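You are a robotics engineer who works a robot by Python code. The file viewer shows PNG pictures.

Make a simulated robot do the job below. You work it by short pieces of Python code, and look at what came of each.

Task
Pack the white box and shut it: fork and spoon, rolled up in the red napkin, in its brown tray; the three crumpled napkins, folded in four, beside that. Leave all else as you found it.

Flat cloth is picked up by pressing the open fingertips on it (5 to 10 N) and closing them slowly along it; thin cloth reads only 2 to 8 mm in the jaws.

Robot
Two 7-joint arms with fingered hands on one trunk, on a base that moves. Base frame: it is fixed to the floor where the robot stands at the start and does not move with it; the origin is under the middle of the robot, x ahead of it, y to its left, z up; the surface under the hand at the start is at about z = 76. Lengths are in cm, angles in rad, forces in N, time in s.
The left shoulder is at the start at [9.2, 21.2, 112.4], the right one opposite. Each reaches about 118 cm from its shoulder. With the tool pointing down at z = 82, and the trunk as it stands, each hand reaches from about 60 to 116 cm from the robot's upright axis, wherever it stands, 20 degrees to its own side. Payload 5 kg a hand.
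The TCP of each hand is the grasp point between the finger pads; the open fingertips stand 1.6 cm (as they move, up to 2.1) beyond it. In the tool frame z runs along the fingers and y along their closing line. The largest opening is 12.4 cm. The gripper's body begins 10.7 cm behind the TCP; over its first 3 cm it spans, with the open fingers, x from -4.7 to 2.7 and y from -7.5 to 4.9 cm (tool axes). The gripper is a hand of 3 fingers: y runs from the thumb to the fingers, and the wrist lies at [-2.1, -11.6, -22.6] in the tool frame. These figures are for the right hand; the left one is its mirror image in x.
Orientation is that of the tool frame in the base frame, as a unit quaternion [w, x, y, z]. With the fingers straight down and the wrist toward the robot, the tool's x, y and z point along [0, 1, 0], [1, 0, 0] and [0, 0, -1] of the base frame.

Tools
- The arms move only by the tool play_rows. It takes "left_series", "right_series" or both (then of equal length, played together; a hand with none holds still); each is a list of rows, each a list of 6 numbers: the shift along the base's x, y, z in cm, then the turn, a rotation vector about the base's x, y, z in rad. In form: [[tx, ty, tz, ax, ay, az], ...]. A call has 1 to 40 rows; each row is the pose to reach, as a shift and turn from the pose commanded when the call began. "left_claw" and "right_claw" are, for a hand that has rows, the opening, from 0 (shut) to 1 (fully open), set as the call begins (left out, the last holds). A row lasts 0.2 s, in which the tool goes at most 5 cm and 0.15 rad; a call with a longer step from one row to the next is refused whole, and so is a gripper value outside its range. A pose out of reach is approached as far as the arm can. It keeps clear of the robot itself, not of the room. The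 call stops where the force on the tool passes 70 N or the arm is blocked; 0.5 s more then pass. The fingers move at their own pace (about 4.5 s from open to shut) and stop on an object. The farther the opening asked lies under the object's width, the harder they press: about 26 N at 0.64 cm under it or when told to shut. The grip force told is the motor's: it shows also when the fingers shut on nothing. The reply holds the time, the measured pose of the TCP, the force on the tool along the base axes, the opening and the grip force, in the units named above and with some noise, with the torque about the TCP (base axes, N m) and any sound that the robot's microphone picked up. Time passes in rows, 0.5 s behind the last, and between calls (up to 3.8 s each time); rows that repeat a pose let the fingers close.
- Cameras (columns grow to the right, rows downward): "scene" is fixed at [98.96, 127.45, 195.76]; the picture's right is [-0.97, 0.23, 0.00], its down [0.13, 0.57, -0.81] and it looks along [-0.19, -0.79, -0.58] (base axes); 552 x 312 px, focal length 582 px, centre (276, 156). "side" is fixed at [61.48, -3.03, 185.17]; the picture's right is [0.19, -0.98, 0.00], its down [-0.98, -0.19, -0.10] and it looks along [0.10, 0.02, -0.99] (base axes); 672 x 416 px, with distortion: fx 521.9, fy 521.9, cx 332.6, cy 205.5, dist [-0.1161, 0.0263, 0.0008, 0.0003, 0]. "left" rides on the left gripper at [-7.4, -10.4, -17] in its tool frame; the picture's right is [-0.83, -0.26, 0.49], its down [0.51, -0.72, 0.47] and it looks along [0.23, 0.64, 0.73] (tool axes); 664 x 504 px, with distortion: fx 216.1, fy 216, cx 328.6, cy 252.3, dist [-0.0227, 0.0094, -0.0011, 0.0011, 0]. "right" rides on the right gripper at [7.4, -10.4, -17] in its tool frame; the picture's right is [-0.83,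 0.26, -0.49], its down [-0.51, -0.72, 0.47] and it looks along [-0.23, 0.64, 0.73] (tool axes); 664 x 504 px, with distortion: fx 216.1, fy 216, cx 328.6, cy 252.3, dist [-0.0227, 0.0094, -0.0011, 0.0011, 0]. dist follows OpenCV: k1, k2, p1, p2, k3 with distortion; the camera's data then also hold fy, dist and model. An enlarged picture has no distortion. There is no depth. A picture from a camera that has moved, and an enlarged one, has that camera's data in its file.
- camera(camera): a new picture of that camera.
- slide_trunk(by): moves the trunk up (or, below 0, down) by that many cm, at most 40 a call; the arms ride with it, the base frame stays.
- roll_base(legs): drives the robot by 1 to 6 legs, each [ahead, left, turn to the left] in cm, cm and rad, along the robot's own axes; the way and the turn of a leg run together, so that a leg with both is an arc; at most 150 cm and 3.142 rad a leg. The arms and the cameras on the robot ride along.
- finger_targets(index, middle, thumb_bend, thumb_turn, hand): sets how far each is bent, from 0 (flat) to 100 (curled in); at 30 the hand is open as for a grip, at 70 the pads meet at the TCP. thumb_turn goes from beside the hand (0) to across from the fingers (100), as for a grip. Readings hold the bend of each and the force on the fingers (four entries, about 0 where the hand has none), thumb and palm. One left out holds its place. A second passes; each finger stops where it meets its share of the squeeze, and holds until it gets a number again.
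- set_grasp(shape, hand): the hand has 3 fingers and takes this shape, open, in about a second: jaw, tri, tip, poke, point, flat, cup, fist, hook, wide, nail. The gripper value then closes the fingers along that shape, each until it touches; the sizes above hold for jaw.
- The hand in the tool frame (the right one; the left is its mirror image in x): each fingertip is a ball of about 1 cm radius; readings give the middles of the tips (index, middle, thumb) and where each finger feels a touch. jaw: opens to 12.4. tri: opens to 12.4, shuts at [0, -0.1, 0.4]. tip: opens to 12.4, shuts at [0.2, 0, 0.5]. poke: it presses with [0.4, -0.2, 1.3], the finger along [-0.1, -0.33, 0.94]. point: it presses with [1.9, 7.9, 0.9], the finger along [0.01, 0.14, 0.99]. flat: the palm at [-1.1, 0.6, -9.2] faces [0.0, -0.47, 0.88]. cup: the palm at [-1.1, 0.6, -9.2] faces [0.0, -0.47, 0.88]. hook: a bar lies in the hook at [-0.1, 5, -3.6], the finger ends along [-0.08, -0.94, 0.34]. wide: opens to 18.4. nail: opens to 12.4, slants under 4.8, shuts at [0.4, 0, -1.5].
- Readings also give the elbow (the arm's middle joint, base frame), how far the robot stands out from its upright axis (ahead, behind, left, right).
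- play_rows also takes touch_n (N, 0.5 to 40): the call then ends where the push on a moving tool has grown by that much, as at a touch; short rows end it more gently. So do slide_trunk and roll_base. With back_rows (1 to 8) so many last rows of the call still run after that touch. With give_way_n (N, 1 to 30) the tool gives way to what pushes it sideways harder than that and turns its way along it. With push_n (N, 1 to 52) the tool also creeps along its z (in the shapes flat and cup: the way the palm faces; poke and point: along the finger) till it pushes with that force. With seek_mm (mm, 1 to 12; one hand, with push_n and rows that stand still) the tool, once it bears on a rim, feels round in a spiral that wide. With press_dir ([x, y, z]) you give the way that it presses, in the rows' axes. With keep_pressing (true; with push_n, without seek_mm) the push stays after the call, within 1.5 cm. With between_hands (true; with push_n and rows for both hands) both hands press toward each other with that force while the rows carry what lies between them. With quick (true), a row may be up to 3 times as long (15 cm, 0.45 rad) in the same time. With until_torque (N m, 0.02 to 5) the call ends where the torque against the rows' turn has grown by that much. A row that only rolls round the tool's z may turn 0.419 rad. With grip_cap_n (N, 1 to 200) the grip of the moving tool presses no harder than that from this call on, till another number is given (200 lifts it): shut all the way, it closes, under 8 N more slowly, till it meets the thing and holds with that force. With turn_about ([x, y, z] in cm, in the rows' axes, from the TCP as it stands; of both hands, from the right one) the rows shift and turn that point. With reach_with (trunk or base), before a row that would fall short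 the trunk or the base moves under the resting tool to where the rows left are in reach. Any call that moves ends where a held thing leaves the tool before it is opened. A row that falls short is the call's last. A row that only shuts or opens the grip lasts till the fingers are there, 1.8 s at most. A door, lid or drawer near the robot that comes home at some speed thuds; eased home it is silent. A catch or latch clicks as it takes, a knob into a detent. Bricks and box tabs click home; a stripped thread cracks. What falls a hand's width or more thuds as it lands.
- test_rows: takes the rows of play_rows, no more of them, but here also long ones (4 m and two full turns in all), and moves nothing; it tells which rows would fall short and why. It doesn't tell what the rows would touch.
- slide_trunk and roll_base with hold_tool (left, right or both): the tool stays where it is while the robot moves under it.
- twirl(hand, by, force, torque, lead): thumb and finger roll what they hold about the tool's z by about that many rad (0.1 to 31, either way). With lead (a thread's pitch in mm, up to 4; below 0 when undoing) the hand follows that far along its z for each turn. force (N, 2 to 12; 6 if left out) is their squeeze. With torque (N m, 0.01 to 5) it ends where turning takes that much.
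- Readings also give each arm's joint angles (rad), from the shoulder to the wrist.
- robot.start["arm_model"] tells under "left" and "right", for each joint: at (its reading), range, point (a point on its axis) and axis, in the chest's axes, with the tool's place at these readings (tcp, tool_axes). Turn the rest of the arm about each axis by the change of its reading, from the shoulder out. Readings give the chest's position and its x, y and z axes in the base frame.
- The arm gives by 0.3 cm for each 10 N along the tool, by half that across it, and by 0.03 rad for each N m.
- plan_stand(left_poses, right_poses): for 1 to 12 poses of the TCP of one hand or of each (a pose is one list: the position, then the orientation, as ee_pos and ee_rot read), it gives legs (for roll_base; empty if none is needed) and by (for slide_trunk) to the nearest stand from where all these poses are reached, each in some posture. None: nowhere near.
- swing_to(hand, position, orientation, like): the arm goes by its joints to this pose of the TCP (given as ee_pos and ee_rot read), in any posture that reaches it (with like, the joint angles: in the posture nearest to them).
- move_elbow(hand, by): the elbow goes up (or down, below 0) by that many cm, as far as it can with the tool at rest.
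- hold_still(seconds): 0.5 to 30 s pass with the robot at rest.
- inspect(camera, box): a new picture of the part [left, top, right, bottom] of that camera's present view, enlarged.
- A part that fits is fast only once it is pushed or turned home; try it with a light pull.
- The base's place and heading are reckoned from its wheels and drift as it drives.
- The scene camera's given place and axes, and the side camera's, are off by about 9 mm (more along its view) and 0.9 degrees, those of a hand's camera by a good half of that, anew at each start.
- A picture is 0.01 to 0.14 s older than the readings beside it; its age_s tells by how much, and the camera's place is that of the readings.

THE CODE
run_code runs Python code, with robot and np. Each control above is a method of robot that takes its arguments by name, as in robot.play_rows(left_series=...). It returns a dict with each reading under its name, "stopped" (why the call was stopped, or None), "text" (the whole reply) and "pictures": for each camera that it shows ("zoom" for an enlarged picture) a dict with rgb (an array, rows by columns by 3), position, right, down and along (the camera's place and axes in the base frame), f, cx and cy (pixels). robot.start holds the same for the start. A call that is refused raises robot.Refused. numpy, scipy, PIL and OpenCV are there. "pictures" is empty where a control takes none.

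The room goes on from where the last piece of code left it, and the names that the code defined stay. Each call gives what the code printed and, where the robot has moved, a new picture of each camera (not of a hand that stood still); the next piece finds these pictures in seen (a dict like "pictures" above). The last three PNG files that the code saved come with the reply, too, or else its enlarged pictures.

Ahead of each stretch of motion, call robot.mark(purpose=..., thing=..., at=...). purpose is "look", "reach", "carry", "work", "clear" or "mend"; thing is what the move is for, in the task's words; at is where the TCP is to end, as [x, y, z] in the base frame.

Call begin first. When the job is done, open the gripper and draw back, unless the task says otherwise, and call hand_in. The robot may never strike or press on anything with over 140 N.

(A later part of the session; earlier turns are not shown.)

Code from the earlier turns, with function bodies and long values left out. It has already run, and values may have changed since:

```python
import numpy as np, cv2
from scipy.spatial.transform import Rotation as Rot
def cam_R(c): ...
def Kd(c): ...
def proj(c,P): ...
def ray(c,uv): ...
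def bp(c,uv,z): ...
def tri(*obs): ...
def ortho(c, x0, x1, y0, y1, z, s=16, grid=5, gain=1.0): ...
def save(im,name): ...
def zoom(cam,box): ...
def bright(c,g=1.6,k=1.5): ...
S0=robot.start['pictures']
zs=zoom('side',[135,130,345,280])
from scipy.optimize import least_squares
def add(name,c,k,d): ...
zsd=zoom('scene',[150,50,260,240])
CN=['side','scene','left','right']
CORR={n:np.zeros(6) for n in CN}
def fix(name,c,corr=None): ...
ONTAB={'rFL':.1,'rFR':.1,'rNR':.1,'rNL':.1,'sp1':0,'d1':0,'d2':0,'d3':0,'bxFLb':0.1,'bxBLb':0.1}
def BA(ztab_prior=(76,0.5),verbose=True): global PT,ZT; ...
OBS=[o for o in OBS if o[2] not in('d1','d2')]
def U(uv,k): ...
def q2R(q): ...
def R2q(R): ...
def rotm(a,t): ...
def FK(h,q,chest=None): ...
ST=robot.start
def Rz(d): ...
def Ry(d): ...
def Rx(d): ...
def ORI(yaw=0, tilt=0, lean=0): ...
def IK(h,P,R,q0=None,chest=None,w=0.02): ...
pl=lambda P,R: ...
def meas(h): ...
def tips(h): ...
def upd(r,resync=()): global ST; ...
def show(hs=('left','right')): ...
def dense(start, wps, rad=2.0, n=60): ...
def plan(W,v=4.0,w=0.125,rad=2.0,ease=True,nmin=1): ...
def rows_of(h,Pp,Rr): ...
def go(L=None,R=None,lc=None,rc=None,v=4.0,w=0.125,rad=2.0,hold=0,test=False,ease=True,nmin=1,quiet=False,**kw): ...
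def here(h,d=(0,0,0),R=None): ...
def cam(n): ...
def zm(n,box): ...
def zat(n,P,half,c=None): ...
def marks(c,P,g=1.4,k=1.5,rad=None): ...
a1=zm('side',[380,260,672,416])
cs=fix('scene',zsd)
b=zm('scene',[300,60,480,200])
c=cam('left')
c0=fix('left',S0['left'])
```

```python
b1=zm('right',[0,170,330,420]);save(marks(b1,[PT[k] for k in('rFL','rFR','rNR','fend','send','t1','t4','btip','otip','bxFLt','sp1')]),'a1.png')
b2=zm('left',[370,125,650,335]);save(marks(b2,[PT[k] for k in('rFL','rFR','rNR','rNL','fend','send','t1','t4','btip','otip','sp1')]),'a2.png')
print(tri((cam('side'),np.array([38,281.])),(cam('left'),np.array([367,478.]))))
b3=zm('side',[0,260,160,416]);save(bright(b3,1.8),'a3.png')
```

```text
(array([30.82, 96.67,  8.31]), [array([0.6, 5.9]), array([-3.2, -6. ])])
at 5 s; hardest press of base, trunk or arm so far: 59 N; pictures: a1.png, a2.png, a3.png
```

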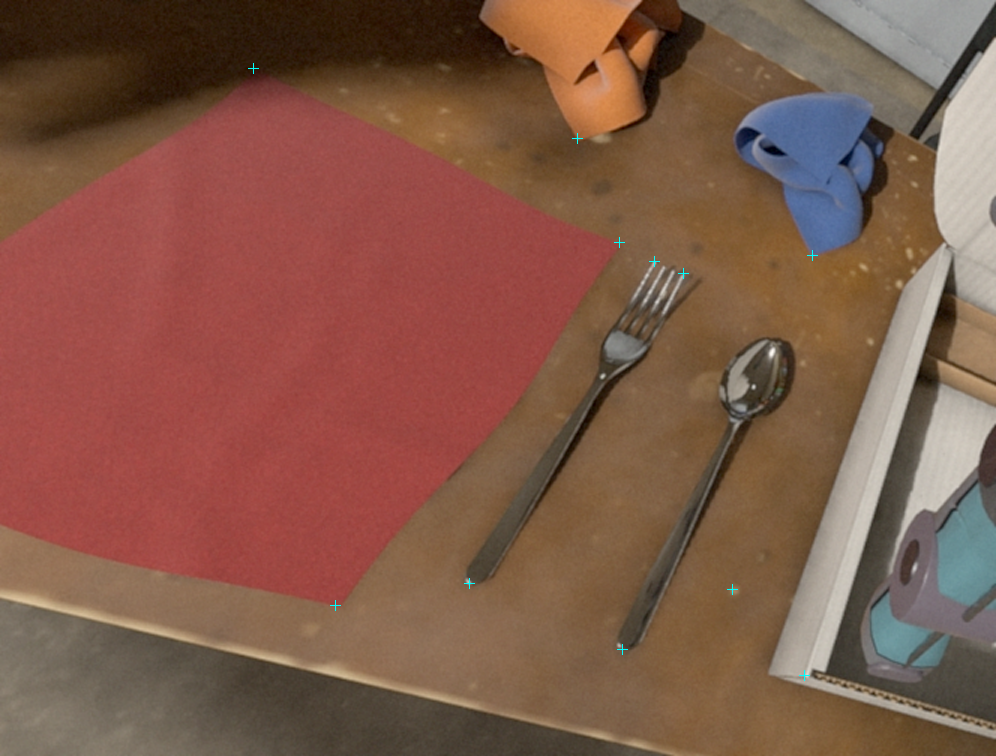

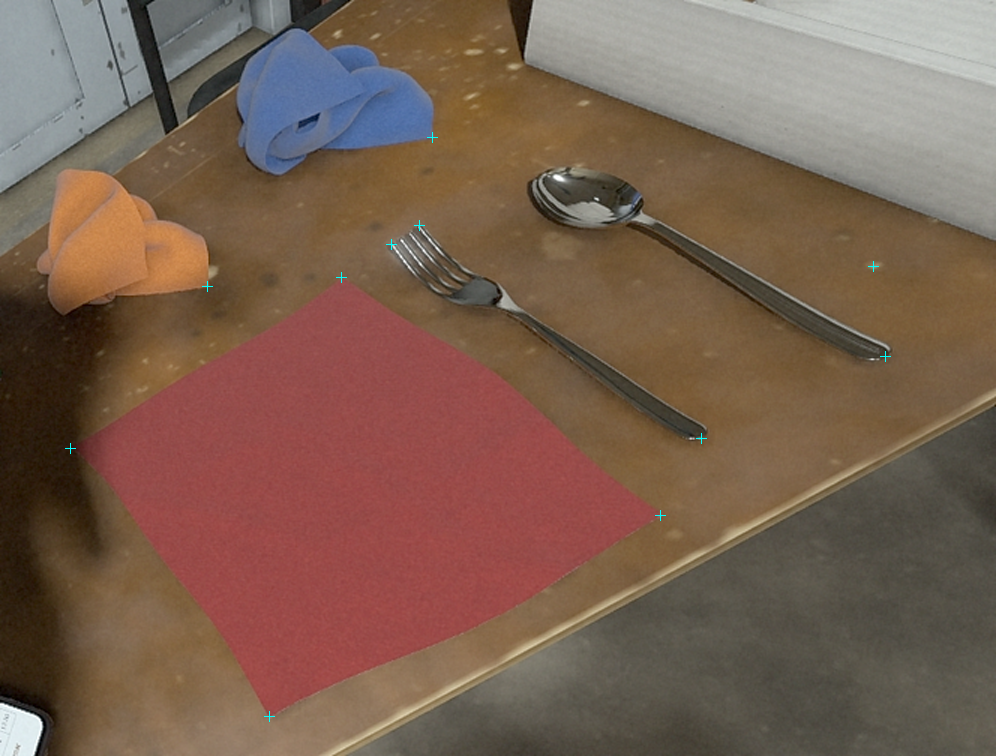

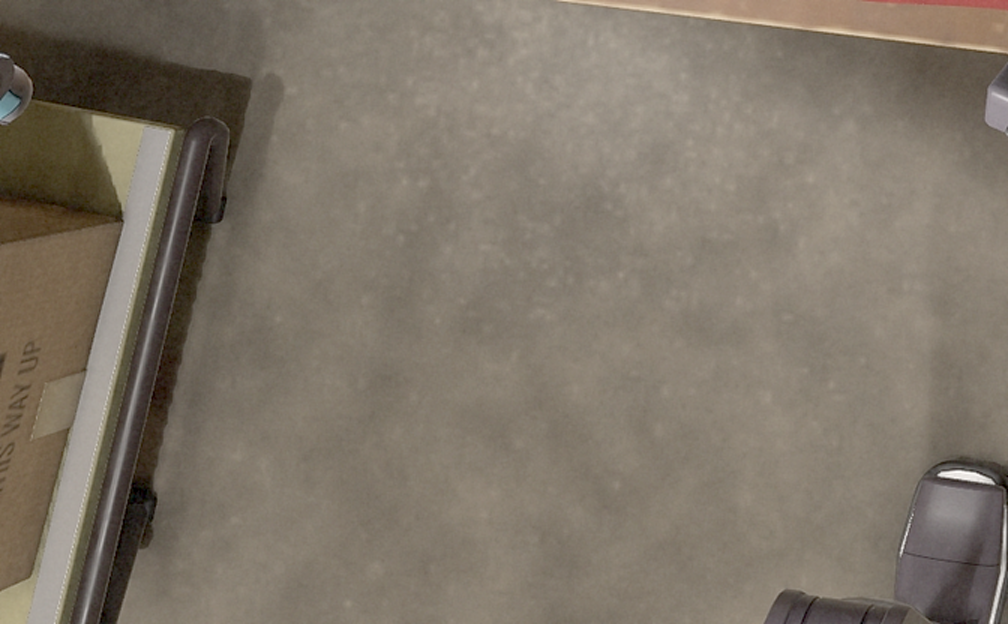

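```python
robot.mark(purpose='reach',thing='spoon',at=[68.6,4.15,77.8])
go(R=[([68.6,4.15,90],ORI(75)),([68.6,4.15,81.5],ORI(95.3))],rc=3.2)
print(ST['right_fingertips'],tips('right').round(2))
c=cam('right')
b1=zat('right',[68.6,4.15,78],13,c);save(marks(b1,list(tips('right'))+[PT[k] for k in('send','sp1','fend','t1','t4')]+[np.array([71.71,4.48,77.58])]),'a1.png')
b2=zat('left',[68.6,4.15,79],13);save(marks(b2,tips('right'),rad=1),'a2.png')
b3=zat('scene',[68.6,4.15,79],13);save(marks(b3,tips('right'),k=2,rad=1),'a3.png')
```

```text
t 8.4 stopped None
right P [68.61, 4.12, 81.58] cmd [68.6   4.15 81.5 ] rerr [ 0.006 -0.002 -0.   ] F [0.0, 0.1, 0.0] w 3.14 g 0.0 ff [0.0, 0.0, 0.0, 0.0, 0.0, 0.0] el [34.79, -28.59, 92.0]
  > right joints allow a turn about the tool's z of: [3.142, -2.443]
  > hardest press of base, trunk or arm so far: 59 N
  > stops so far: 1
[[0.78, 2.52, 0.52], [-1.46, 2.62, 0.43], [0.0, -2.74, 0.36]] [[67.6   6.56 81.07]
 [69.82  6.87 81.17]
 [68.86  1.39 81.2 ]]
at 8 s; hardest press of base, trunk or arm so far: 59 N; pictures: scene, right, side, a1.png, a2.png, a3.png
```

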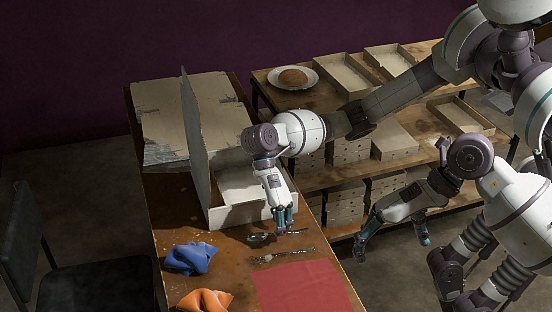

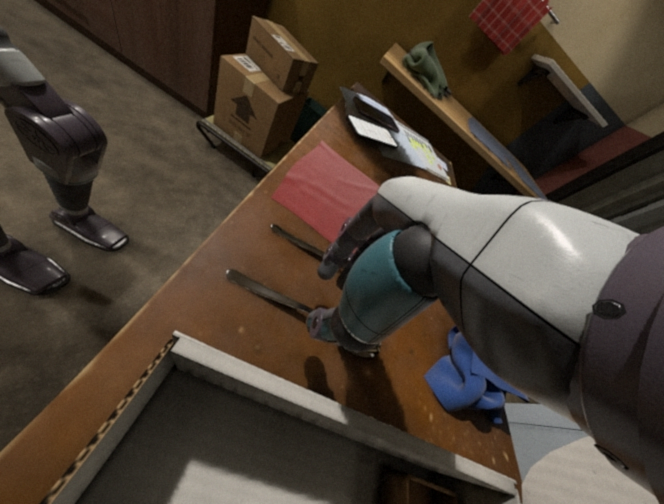

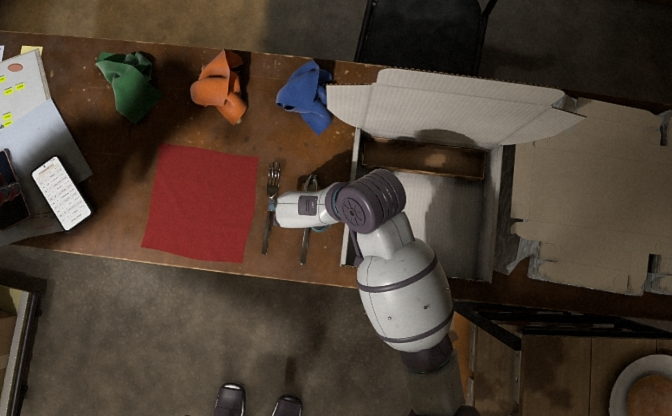

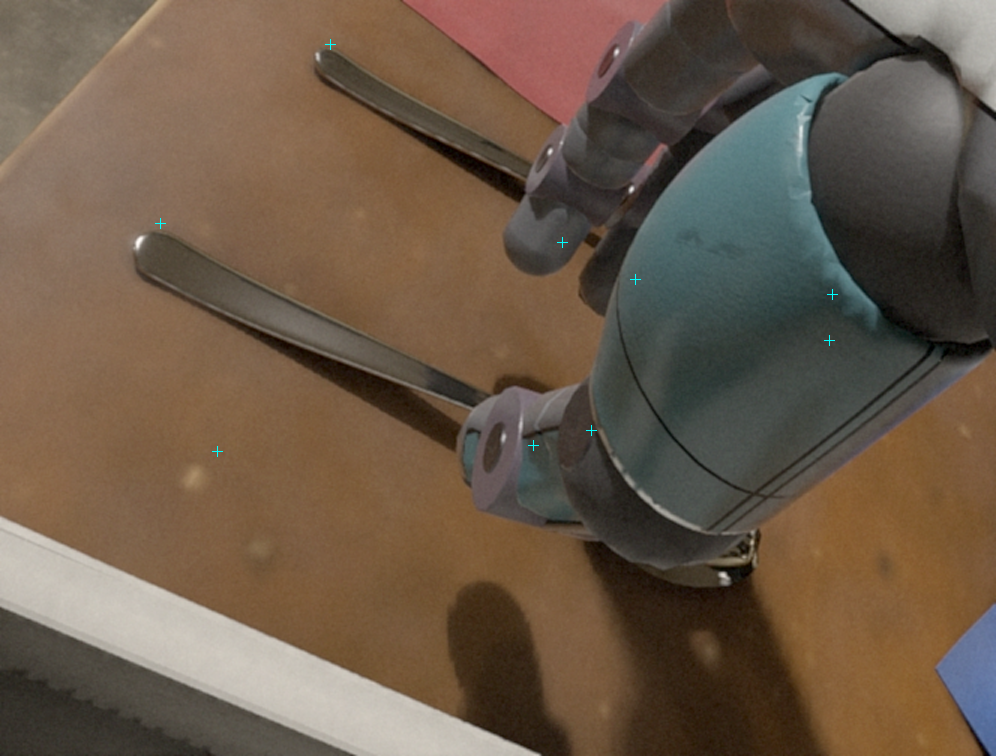

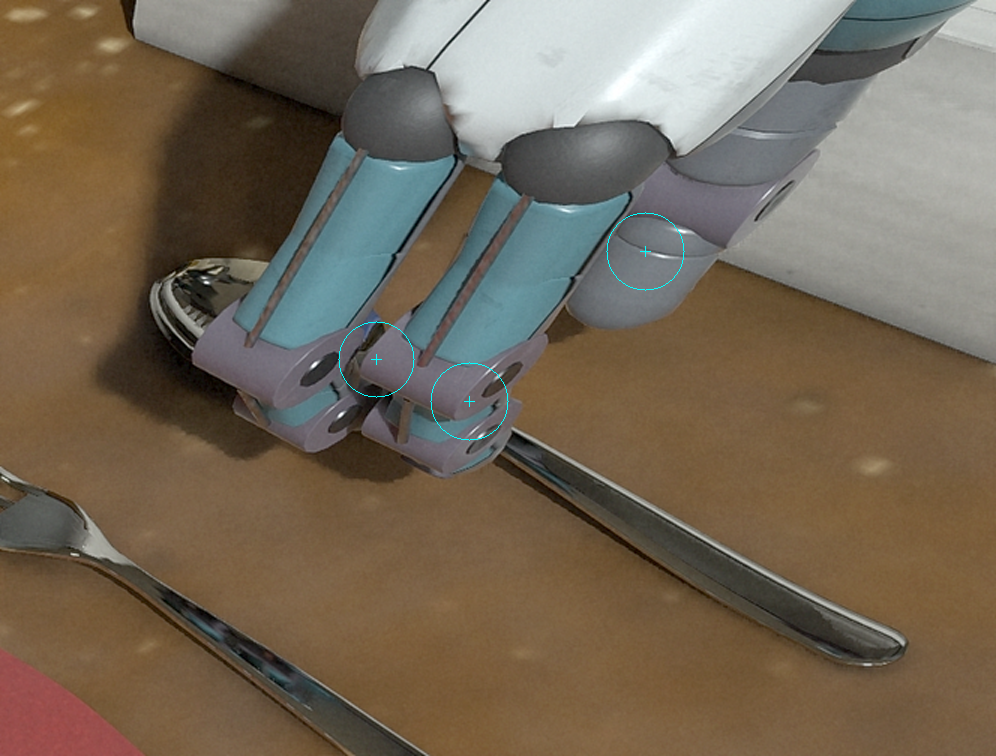

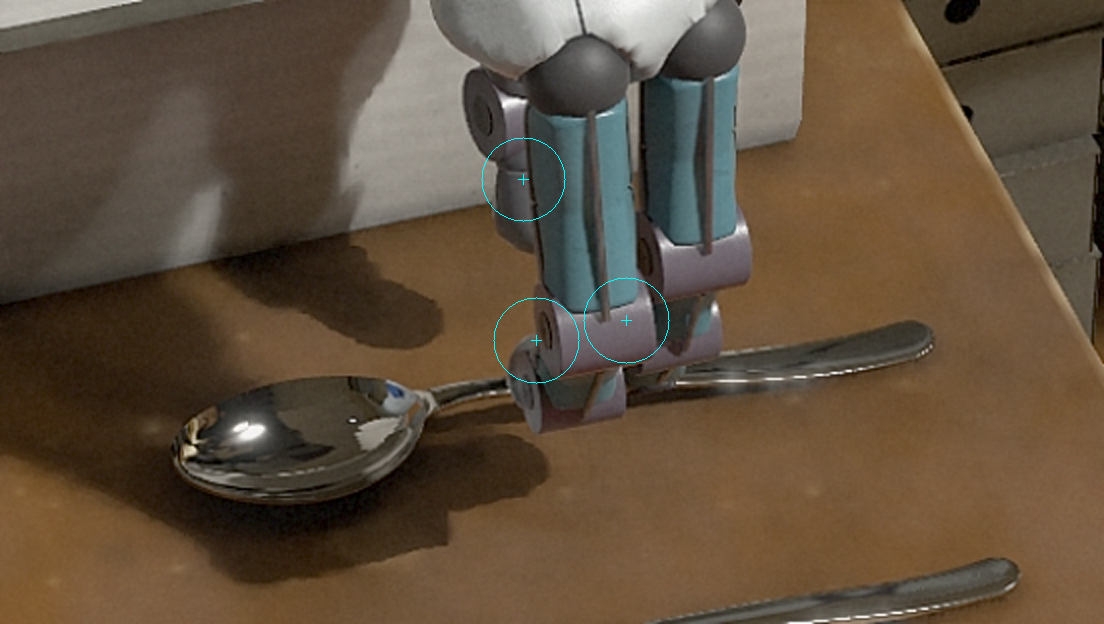

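```python
r1=zoom('right',[200,120,440,300]);save(bright(r1,1.5),'a1.png')
r2=zoom('right',[140,240,500,504]);save(bright(r2,1.5),'a2.png')
r3=zoom('left',[470,60,664,260]);save(bright(r3,1.3),'a3.png')
```

```text
at 8 s; hardest press of base, trunk or arm so far: 59 N; pictures: a1.png, a2.png, a3.png
```

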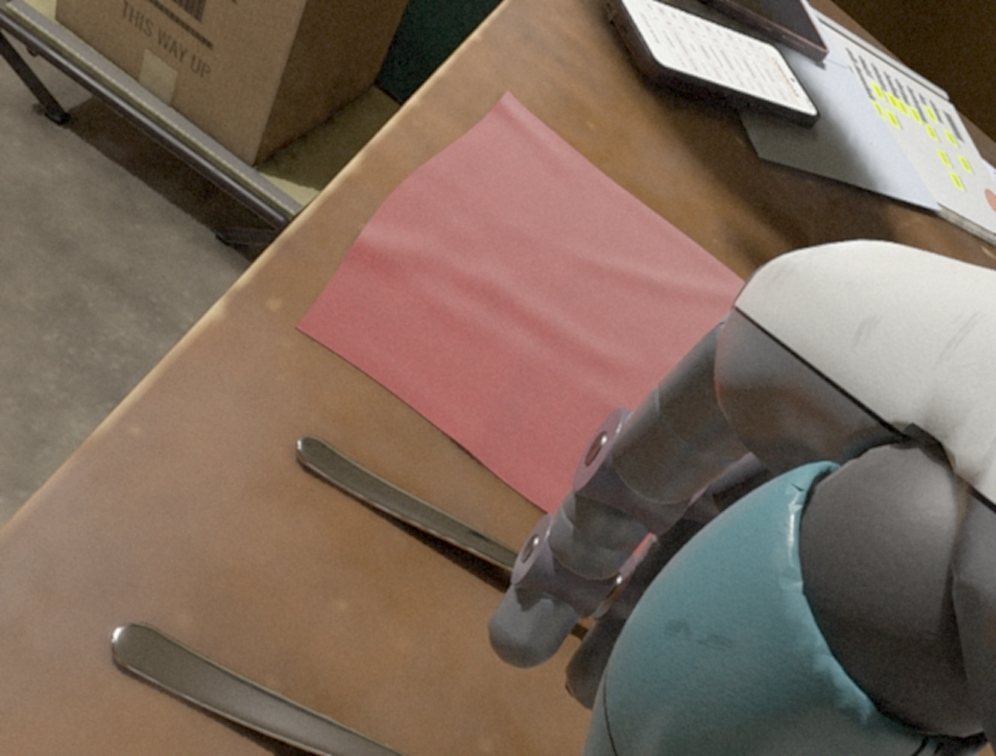

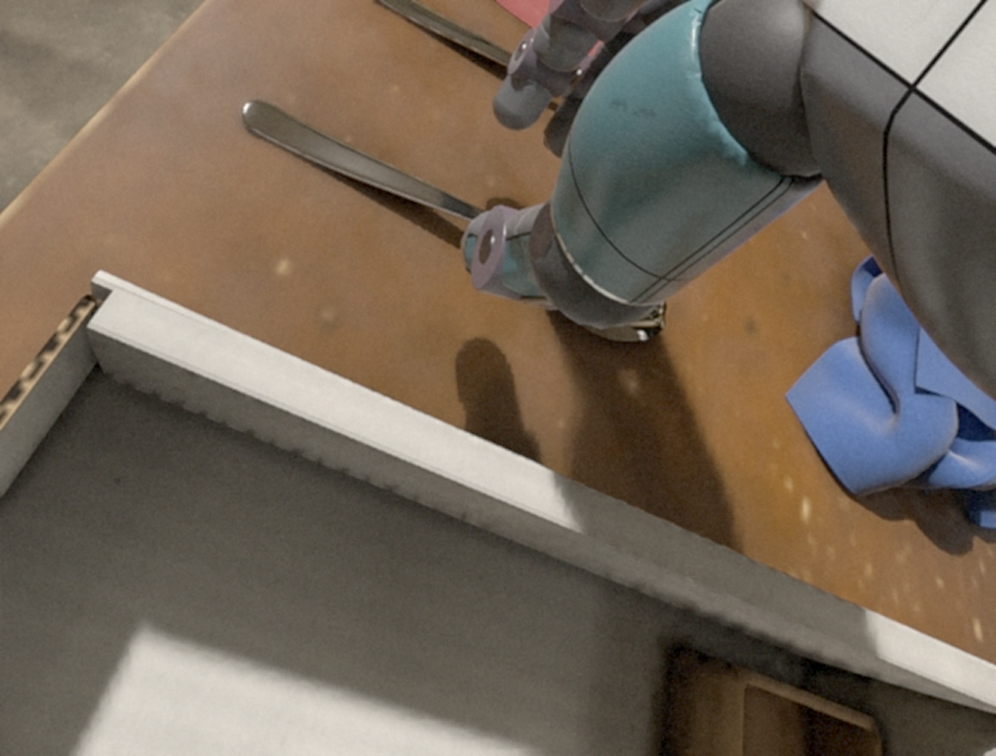

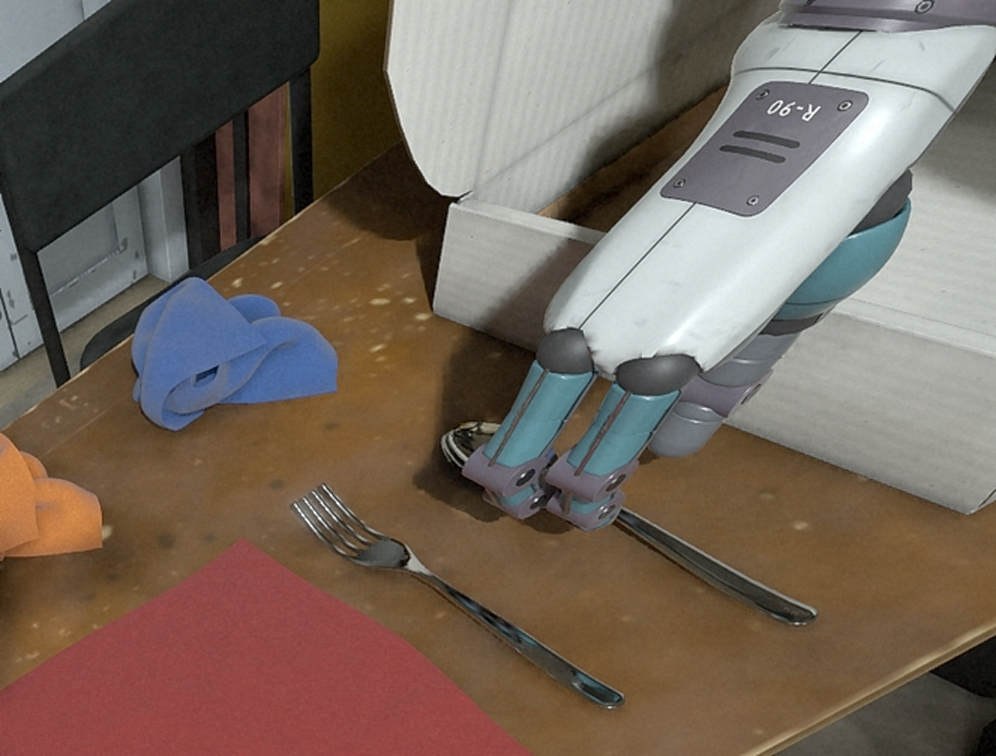

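```python
def unfix(name,c):
    k=CORR[name];R=Rot.from_rotvec(k[3:]).as_matrix().T@cam_R(c);c2=dict(c)
    c2['position']=np.array(c['position'])-k[:3]@R;c2['right'],c2['down'],c2['along']=R;return c2
add('right',r1,1.5,dict(rNL=(507,91),rNR=(297,328),fend=(297,448),send=(112,638),ti0=(525,630)))
add('right',r2,1.5,dict(sp1=(282,267),btip=(785,397),bxFLt=(100,270)))
add('left',r3,1.5,dict(btip=(337,391),otip=(102,547),rFR=(243,538),t1=(291,503),t4=(324,485),fend=(620,703),send=(815,618),sp1=(799,526),bxBLb=(433,312),bxBLt=(450,204),bxFLb=(968,515),th0=(680,433)))
add('scene',unfix('scene',b3),2,dict(th0=(532,208)))
T0=tips('right');KNOWN={'ti0':(T0[0],.15),'th0':(T0[2],.3)}
def BA2(ztab_prior=(76,0.7),verbose=True):
    global ZT,PT,VO
    names=sorted({o[2] for o in OBS if sum(q[2]==o[2] for q in OBS)>=2 or o[2] in KNOWN})
    ob=[o for o in OBS if o[2] in names]
    vid=lambda o:(o[0],)+tuple(np.round(np.array(o[1]['position'])/3))
    views=sorted({vid(o) for o in ob if o[0] in('left','right')})
    P0=[KNOWN[n][0] if n in KNOWN else tri(*[(o[1],o[3]) for o in OBS if o[2]==n])[0] for n in names]
    nv=len(views);x0=np.r_[np.concatenate([CORR[n] for n in CN]),76,np.zeros(6*nv),np.ravel(P0)]
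    def res(x,det=False):
        cr={n:x[6*i:6*i+6] for i,n in enumerate(CN)};V=x[25:25+6*nv].reshape(-1,6);P=x[25+6*nv:].reshape(-1,3);r=[];dd=[];cache={}
        for o in ob:
            nm,c,p,uv=o;X=P[names.index(p)]
            if p in KNOWN and nm=='right' and p.endswith('0'): X=KNOWN[p][0];k=cr[nm]
            else: k=cr[nm]+(V[views.index(vid(o))] if nm in('left','right') else 0)
            key=(id(c),p in KNOWN)
            if key not in cache: cache[key]=fix(nm,c,k)
            c2=cache[key];e=(proj(c2,X)[0]-uv)*np.linalg.norm(X-c2['position'])/c['f'];dd.append((nm,p,e.round(2)));r+=list(e/0.1)
        for n in CN:
            s=(.5,.009) if n in('side','scene') else (.3,.005)
            r+=list(cr[n][:3]/np.array([s[0],s[0],s[0]*1.5]))+list(cr[n][3:]/s[1])
        r+=list((V[:,:3]/.22).ravel())+list((V[:,3:]/.004).ravel())
        for n,h in ONTAB.items():
            if n in names: r.append((P[names.index(n),2]-x[24]-h)/.07)
        for n,(X,s) in KNOWN.items():
            if n in names: r+=list((P[names.index(n)]-X)/s)
        r.append((x[24]-ztab_prior[0])/ztab_prior[1])
        return dd if det else np.array(r)
    s=least_squares(res,x0,loss='soft_l1',f_scale=2,max_nfev=30)
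    for i,n in enumerate(CN): CORR[n]=s.x[6*i:6*i+6]
    ZT=s.x[24];o=25+6*nv;PT={n:s.x[o+3*i:o+3+3*i] for i,n in enumerate(names)}
    if verbose:
        print('ZT',ZT);[print(n,CORR[n].round(3)) for n in CN]
        [print(v,s.x[25+6*i:31+6*i].round(3)) for i,v in enumerate(views)]
        print([d for d in res(s.x,True) if np.abs(d[2]).max()>.2])
        [print(n,PT[n].round(2)) for n in names]
BA2()
c=fix('right',unfix('right',b1)) if False else fix('right',r2)
print('spoon by right cam',bp(c,U([(244,113),(350,165),(470,211)],1.5),ZT+.3)[0].round(2),bp(c,U([(350,165)],1.5),ZT+.7).round(2),bp(c,U([(470,211)],1.5),ZT+1.1).round(2))
c=fix('side',zs);print(bp(c,U([(767,554),(782,420),(793,320)],1.5),ZT+1).round(2),bp(c,U([(610,517),(624,400),(637,300)],1.5),ZT+.8).round(2))
```

```text
ZT 76.18491531857896
side [ 0.1   -0.164 -0.407  0.002  0.001  0.006]
scene [-0.119 -0.453  0.885 -0.004 -0.003  0.006]
left [-0.25  -0.288 -0.167 -0.004 -0.004  0.003]
right [ 0.42   0.42   0.434  0.001 -0.001  0.003]
('left', np.float64(15.0), np.float64(9.0), np.float64(37.0)) [ 0.037 -0.108 -0.019 -0.    -0.001  0.002]
('left', np.float64(15.0), np.float64(13.0), np.float64(42.0)) [-0.172 -0.035 -0.02  -0.002 -0.001 -0.   ]
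('right', np.float64(19.0), np.float64(-2.0), np.float64(36.0)) [-0.035  0.018  0.006  0.    -0.001  0.002]
('right', np.float64(21.0), np.float64(-2.0), np.float64(33.0)) [-0.075 -0.114  0.112 -0.001  0.003 -0.   ]
[('scene', 'send', array([ 0.02, -0.28]))]
btip [86.65  5.16 76.31]
bxBLb [88.15 -2.68 76.35]
bxBLt [88.06 -2.5  84.44]
bxFLb [60.57 -4.86 76.29]
bxFLt [60.53 -4.76 84.33]
bxFRt [ 63.17 -34.24  84.44]
d3 [83.02 20.18 76.19]
fend [59.58 11.13 76.31]
otip [85.44 23.54 76.29]
rFL [78.62 38.79 76.29]
rFR [79.85 16.65 76.28]
rNL [55.89 37.34 76.31]
rNR [57.01 15.38 76.22]
send [59.27  2.89 76.43]
sp1 [63.69 -0.99 76.14]
t1 [78.97 13.83 78.09]
t4 [79.04 11.8  78.17]
th0 [68.83  1.31 80.9 ]
ti0 [67.6   6.56 81.07]
spoon by right cam [59.58  2.64 76.48] [[63.79  2.95 76.88]] [[68.7   3.83 77.28]]
[[59.31  2.88 77.18]
 [66.1   3.5  77.18]
 [71.22  3.99 77.18]] [[59.56 11.08 76.98]
 [65.52 11.63 76.98]
 [70.67 12.05 76.98]]
at 8 s; hardest press of base, trunk or arm so far: 59 N; pictures: none, as the robot has not moved
```

```python
go(R=[([68.7,3.8,77.2],None)],v=1.0,touch_n=2.5)
print(tips('right').round(2))
zt=meas('right')[0][2]
robot.mark(purpose='reach',thing='spoon',at=[68.7,3.8,float(zt)+.1])
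go(R=[([68.7,3.8,zt+0.12],None)],rc=0,grip_cap_n=14,hold=5)
print(ST['right_fingertips'],ST['text'])
b1=zat('right',[68.6,4.15,78],10);save(marks(b1,tips('right')),'a1.png')
b3=zat('scene',[68.6,4.15,78],12);save(marks(b3,tips('right'),k=2,rad=1),'a3.png')
```

```text
t 10.8 stopped stopped in row 6 (right hand): the force on the tool changed by as much as was asked; the commanded pose now lies on the row's line, as far along as the tool got
right P [68.72, 3.85, 78.05] cmd [68.71  3.85 78.03] rerr [0. 0. 0.] F [0.4, 0.1, 0.6] w 3.14 g 0.1 ff [0.0, 0.0, 0.1, 0.1, 0.5, 0.0] el [33.92, -28.4, 91.21]
  > right joints allow a turn about the tool's z of: [3.316, -2.443]
  > hardest press of base, trunk or arm so far: 59 N
  > stops so far: 1
  > stopped in row 6 (right hand): the force on the tool changed by as much as was asked; the commanded pose now lies on the row's line, as far along as the tool got
[[67.72  6.29 77.54]
 [69.94  6.59 77.64]
 [68.97  1.12 77.67]]
t 12.4 stopped None
right P [68.71, 3.73, 78.16] cmd [68.7   3.8  78.17] rerr [-0. -0.  0.] F [0.2, 0.3, 0.7] w 0.22 g 14.0 ff [7.6, 2.5, 0.1, 0.0, 9.7, 0.0] el [33.88, -28.48, 91.2]
  > right joints allow a turn about the tool's z of: [3.316, -2.443]
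  > hardest press of base, trunk or arm so far: 59 N
  > stops so far: 1
[[0.96, 1.07, 0.5], [-1.6, 1.05, 0.51], [0.04, -1.18, 0.32]] t: 12.4
left_ee_pos: [54.63, 47.02, 110.14]
left_ee_rot: [-0.002, 0.707, 0.707, 0.001]
left_contact_force: [0.2, 0.1, -0.2]
left_mean force: [0.2, 0.12, -0.17]
left_wrist_torque: [-0.03, 0.02, -0.02]
left_width: 12.38
left_grip_force: 0.0
left_shape: jaw
left_bend: [30.0, 30.0, 30.0, 97.0]
left_finger forces: [0.0, 0.1, 0.1, 0.0, 0.0, 0.1]
left_fingertips: [[-0.95, 7.06, 0.46], [1.57, 7.21, 0.57], [0.03, -7.18, 0.19]]
left_joint angles: [0.846, 1.189, -0.037, 2.396, 1.103, -1.653, 0.763]
left_elbow: [16.99, 77.3, 110.7]
right_ee_pos: [68.71, 3.73, 78.16]
right_ee_rot: [0.001, -0.045, 0.999, 0.003]
right_contact_force: [0.2, 0.3, 0.7]
right_mean force: [0.12, 0.13, 0.2]
right_wrist_torque: [-0.01, 0.04, -0.01]
right_width: 0.22
right_grip_force: 14.0
right_shape: jaw
right_bend: [69.0, 70.0, 68.0, 100.0]
right_finger forces: [7.6, 2.5, 0.1, 0.0, 9.7, 0.0]
right_fingertips: [[0.96, 1.07, 0.5], [-1.6, 1.05, 0.51], [0.04, -1.18, 0.32]]
right_touch: [[0.92, 0.2, 0.62], [-1.47, 0.17, 0.29], [-0.04, -0.41, 0.5]]
right_joint angles: [1.04, 0.454, -0.588, 1.583, 1.264, -1.527, -1.038]
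right_elbow: [33.88, -28.48, 91.2]
right joints allow a turn about the tool's z of: [3.316, -2.443]
trunk travel left (down, up): [-45.2, 11.2]
robot x, y, heading: [0.24, 11.79, 0.007]
stands out: [77.0, 26.0, 75.0, 50.0]
chest position: [4.95, 11.78, 126.75]
chest axes: [[0.9025, 0.0011, -0.4308], [-0.0012, 1.0, 0.0], [0.4308, 0.0005, 0.9025]]
hardest press of base, trunk or arm so far: 59 N
stops so far: 1
at 12 s; hardest press of base, trunk or arm so far: 59 N; pictures: scene, right, side, a1.png, a3.png
```

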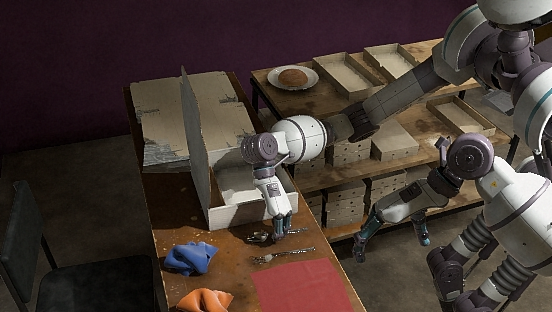

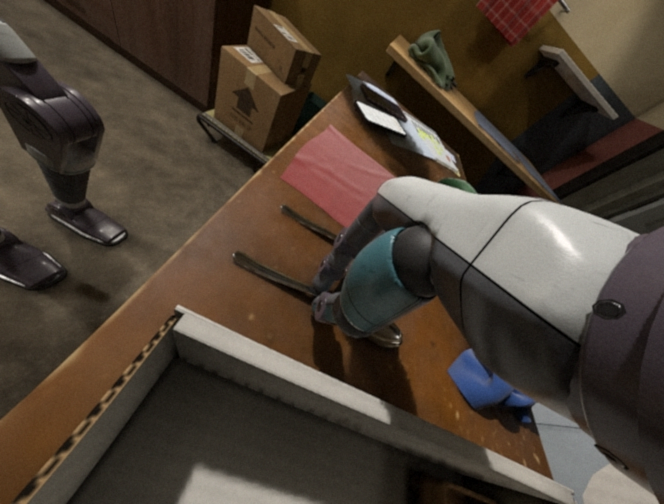

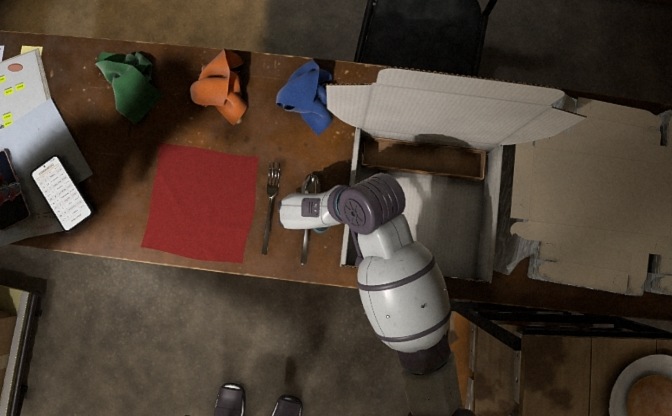

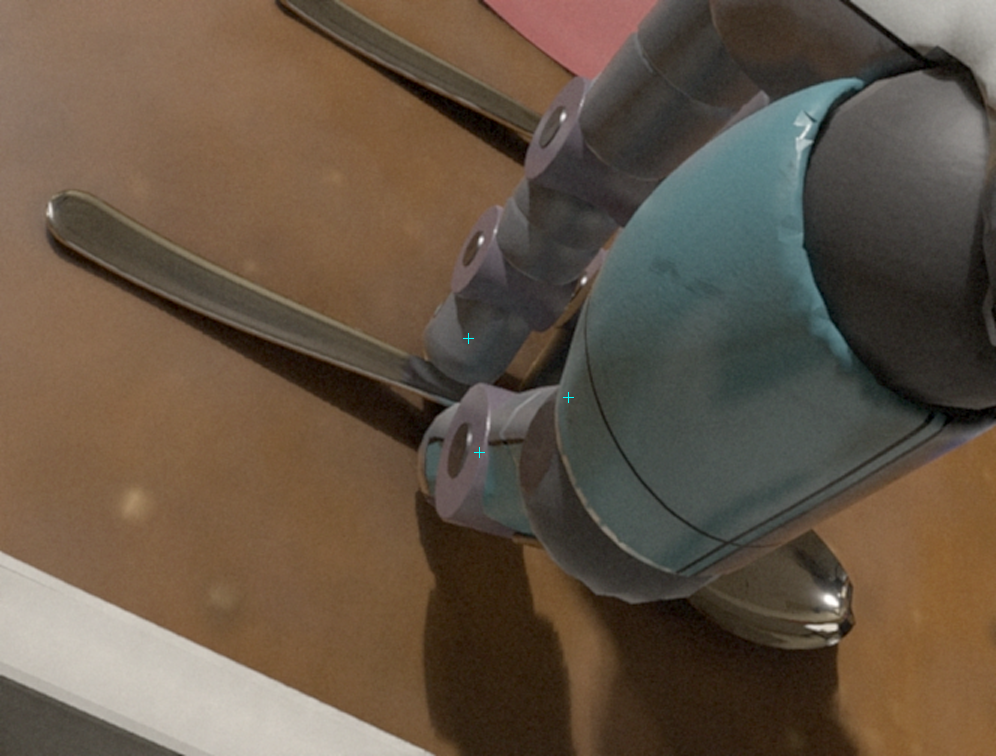

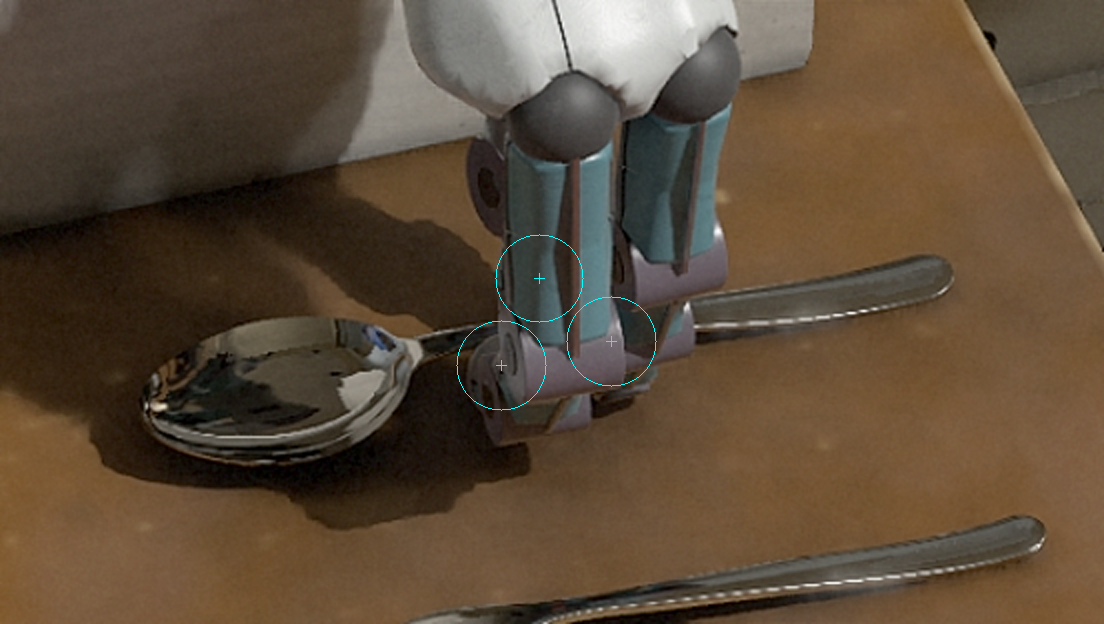

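```python
robot.mark(purpose='carry',thing='spoon onto the red napkin',at=[70.7,27.4,78.3])
go(R=[([68.7,4.2,83.5],ORI(92)),([70.7,27.4,83],ORI(6)),([70.7,27.4,79.3],ORI(3))],v=3.5)
b1=zat('side',[68.6,27,77],20);save(bright(b1),'a1.png')
b3=zat('left',[70,27,77],16);save(marks(b3,tips('right')),'a3.png')
```

```text
t 14.6 stopped stopped in row 8 (right hand): the held thing left the tool; the commanded pose is now the measured one
right P [69.63, 14.86, 83.3] cmd [69.63 14.86 83.3 ] rerr [0. 0. 0.] F [0.2, 0.0, 0.1] w 0.0 g 3.1 ff [0.0, 0.1, 0.1, 0.0, 0.0, 0.1] el [33.29, -21.69, 87.89]
  > right joints allow a turn about the tool's z of: [2.094, -3.142]
  > hardest press of base, trunk or arm so far: 59 N
  > stops so far: 1
  > stopped in row 8 (right hand): the held thing left the tool; the commanded pose is now the measured one
at 15 s; hardest press of base, trunk or arm so far: 59 N; pictures: scene, right, side, a1.png, a3.png
```

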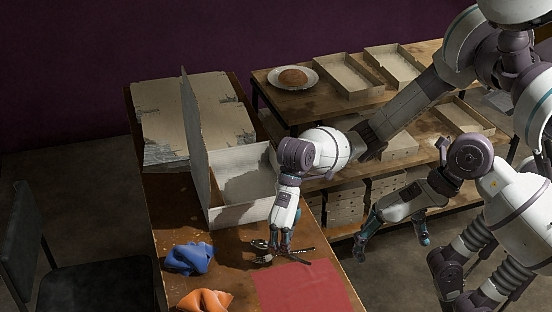

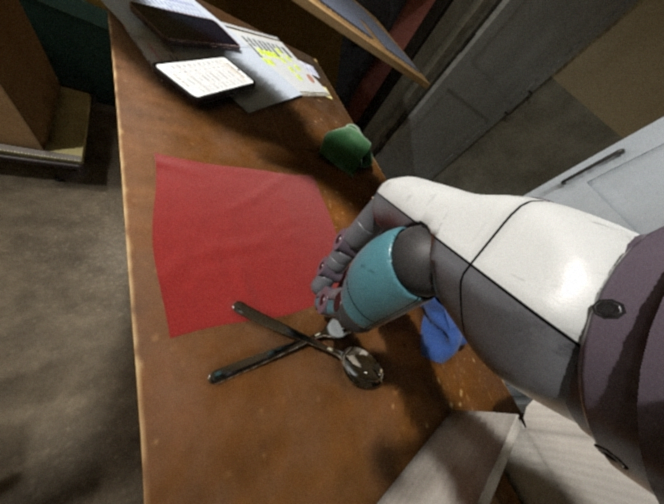

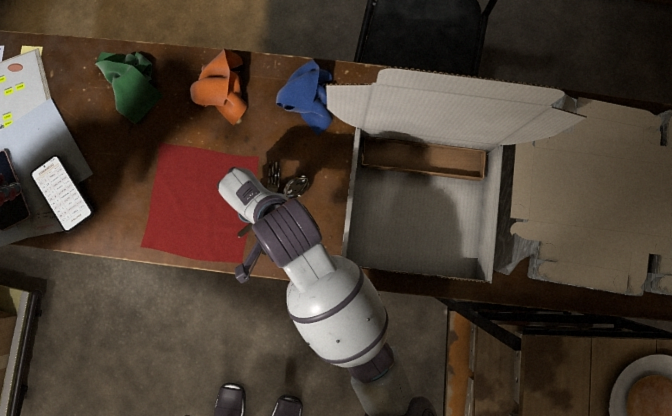

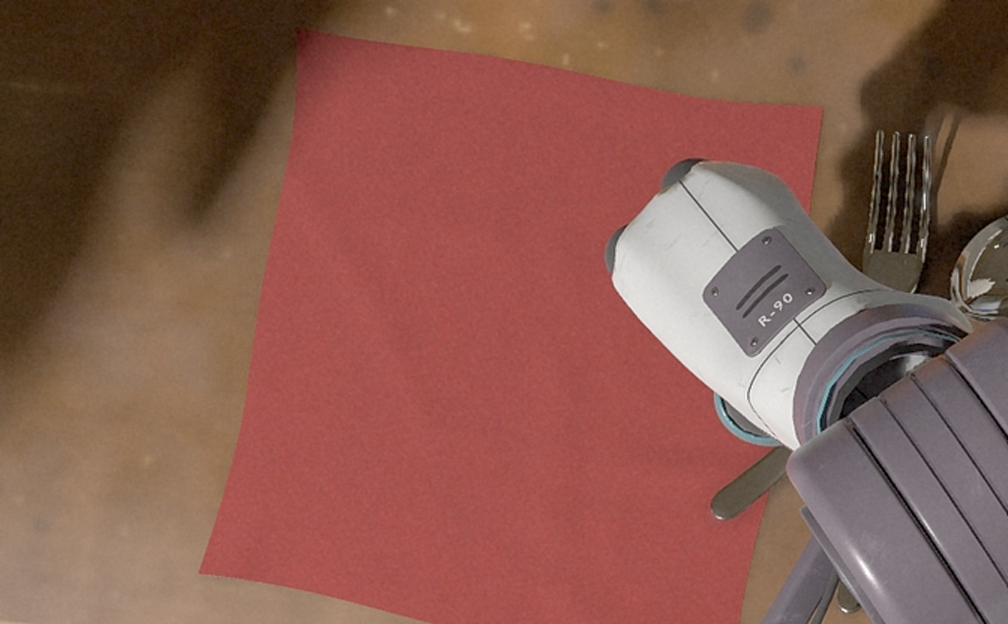

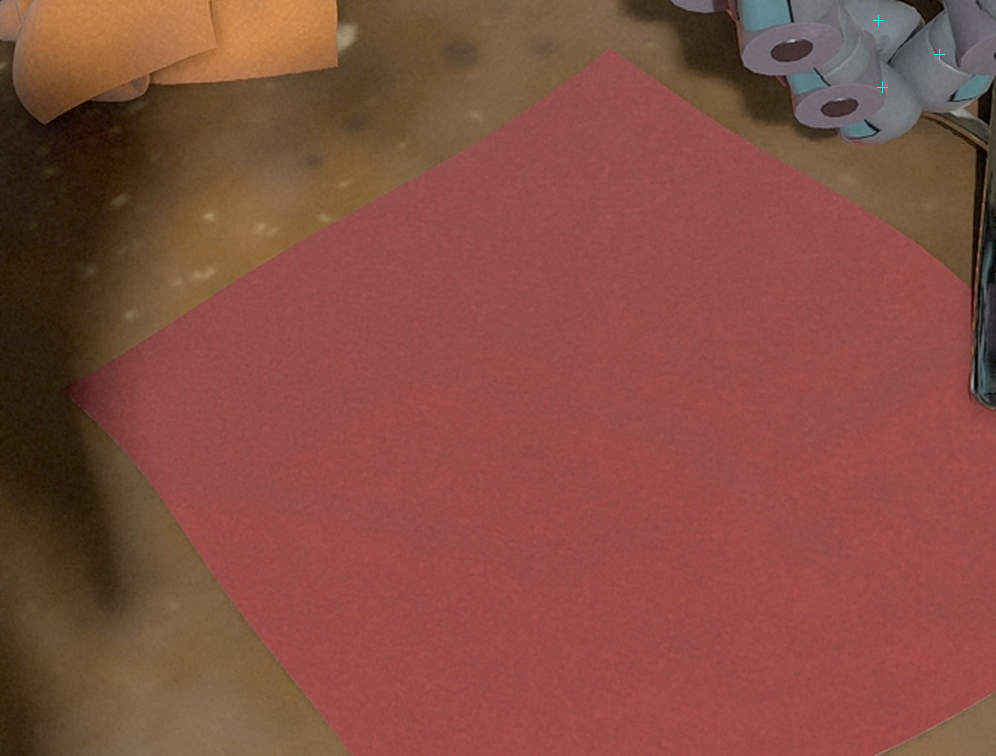

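```python
b1=zat('right',[68.6,11,77],13);save(bright(b1),'a1.png')
b2=zat('left',[68.6,11,77],14);save(bright(b2),'a2.png')
b3=zat('scene',[68.6,11,77],14);save(bright(b3,1.4,2),'a3.png')
```

```text
at 15 s; hardest press of base, trunk or arm so far: 59 N; pictures: a1.png, a2.png, a3.png
```

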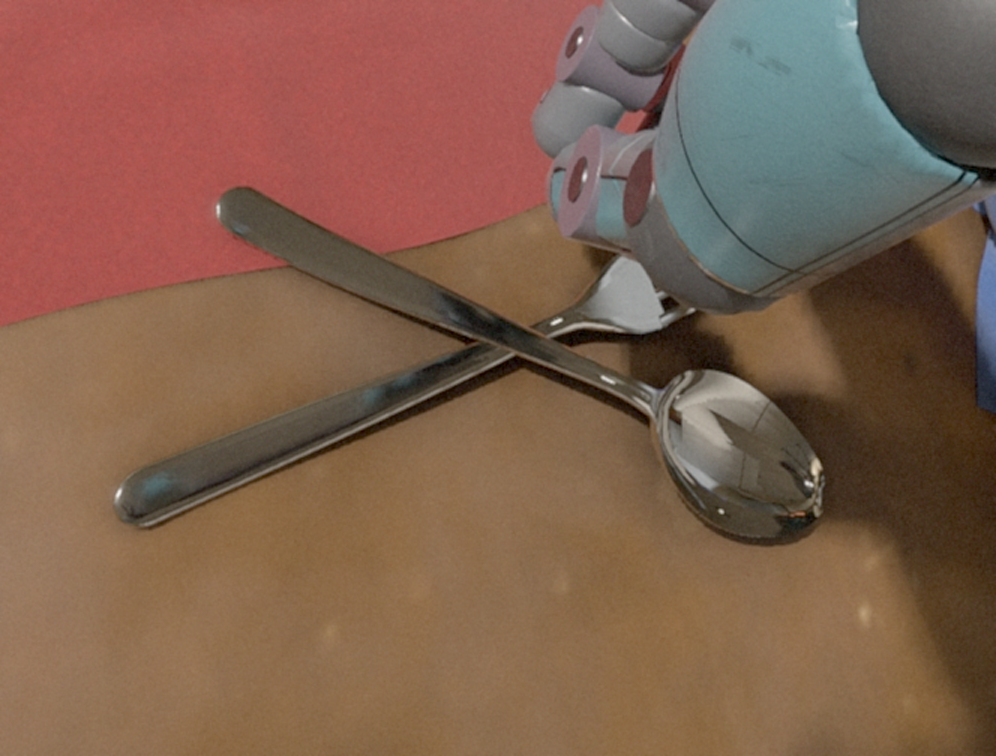

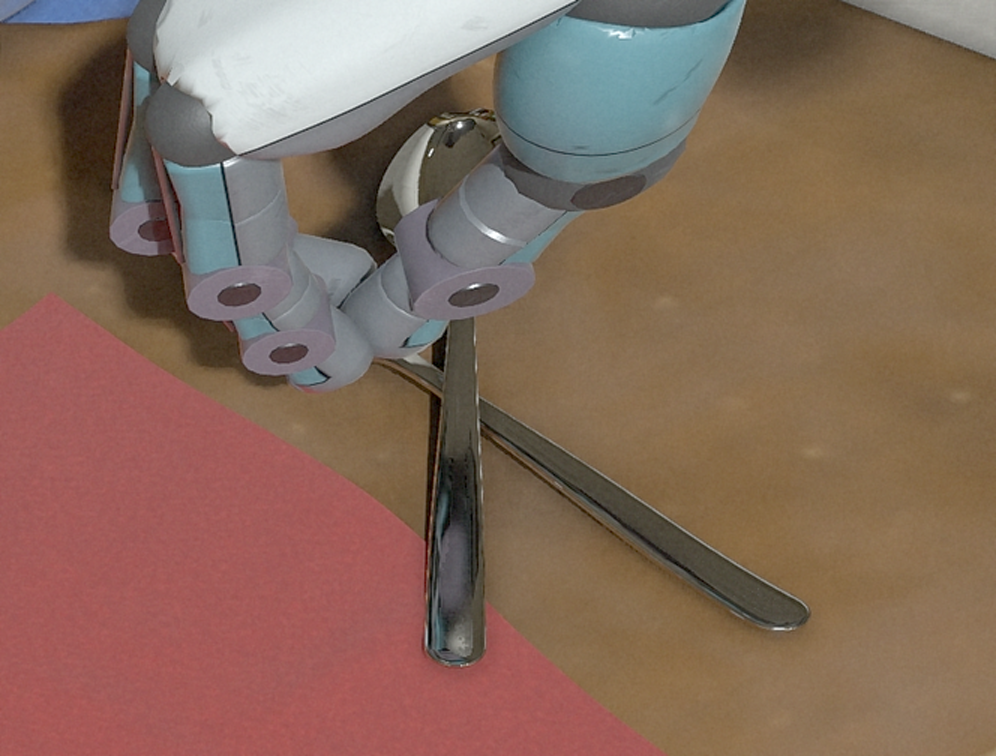

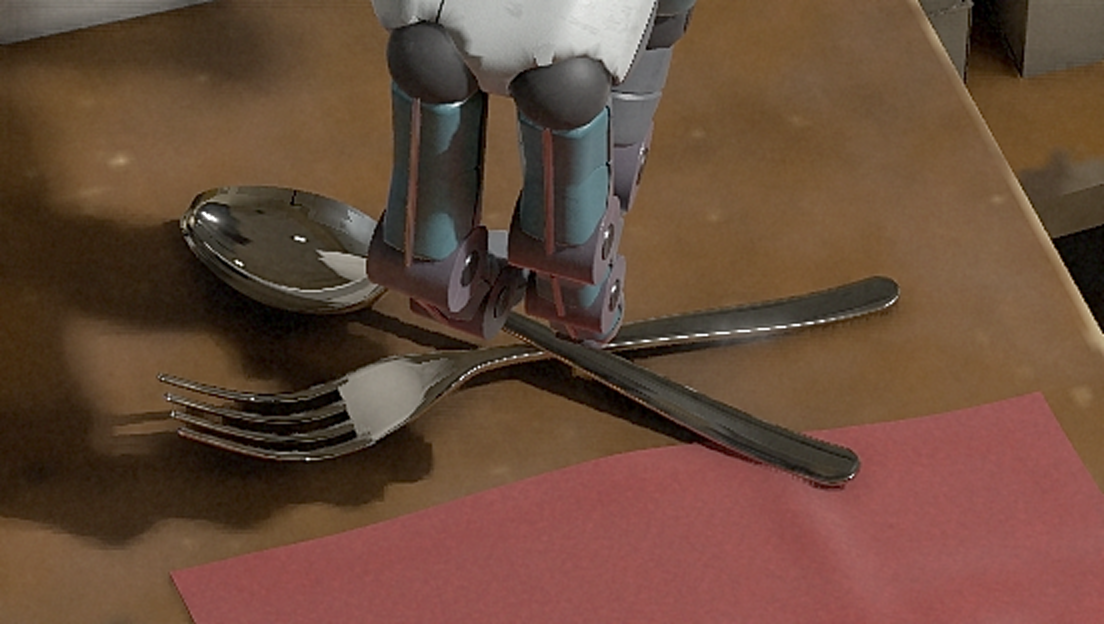

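```python
print('end',tri((b1,U((217,207),1.5)),(b2,U((454,663),1.5)),(b3,U((855,472),2))))
print('cross',tri((b1,U((510,337),1.5)),(b2,U((462,395),1.5)),(b3,U((570,350),2))))
print('neck',bp(b1,U([(655,402),(600,377)],1.5),77.9).round(2),'tip',tri((b1,U((822,488),1.5)),(b3,U((188,213),2))))
print('fork end',tri((b1,U((116,505),1.5)),(b2,U((806,620),1.5)),(b3,U((898,290),2))),'neck',tri((b1,U((575,318),1.5)),(b3,U((470,360),2))))
robot.mark(purpose='mend',thing='spoon that slipped',at=[70.5,9.5,77])
upd(robot.set_grasp(shape='nail',hand='right'));show(['right']);print(ST['right_fingertips'],ST['right_bend'])
```

```text
end (array([62.43, 17.11, 76.15]), [array([-1.3, -1.9]), array([ 3.6, -1.7]), array([-0.9,  1.5])])
cross (array([68.77, 12.03, 77.19]), [array([-6.8, -2.7]), array([ 0.8, -0.3]), array([-5. , -2.7])])
neck [[72.43  9.1  77.9 ]
 [70.97 10.17 77.9 ]] tip (array([77.21,  5.4 , 77.56]), [array([-4. , -2.2]), array([-2.1, -2.9])])
fork end (array([59.56, 11.02, 76.16]), [array([-4.4,  1.1]), array([-2. , -0.5]), array([-1.5, -0.5])]) neck (array([71.14, 11.87, 77.07]), [array([-1.4, -0.5]), array([-1. , -0.8])])
t 15.5 stopped None
right P [69.62, 14.91, 83.3] cmd [69.63 14.86 83.3 ] rerr [ 0.002 -0.001 -0.   ] F [0.0, 0.1, 0.1] w 11.33 g 0.0 ff [0.1, 0.0, 0.0, 0.1, 0.1, 0.0] el [33.29, -21.69, 87.89]
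  > hardest press of base, trunk or arm so far: 59 N
  > stops so far: 1
[[0.12, 6.92, 0.3], [-1.34, -0.52, -5.43], [-0.05, -6.74, 0.4]] [32.0, 92.0, 32.0, 97.0]
at 16 s; hardest press of base, trunk or arm so far: 59 N; pictures: scene, right, side
```

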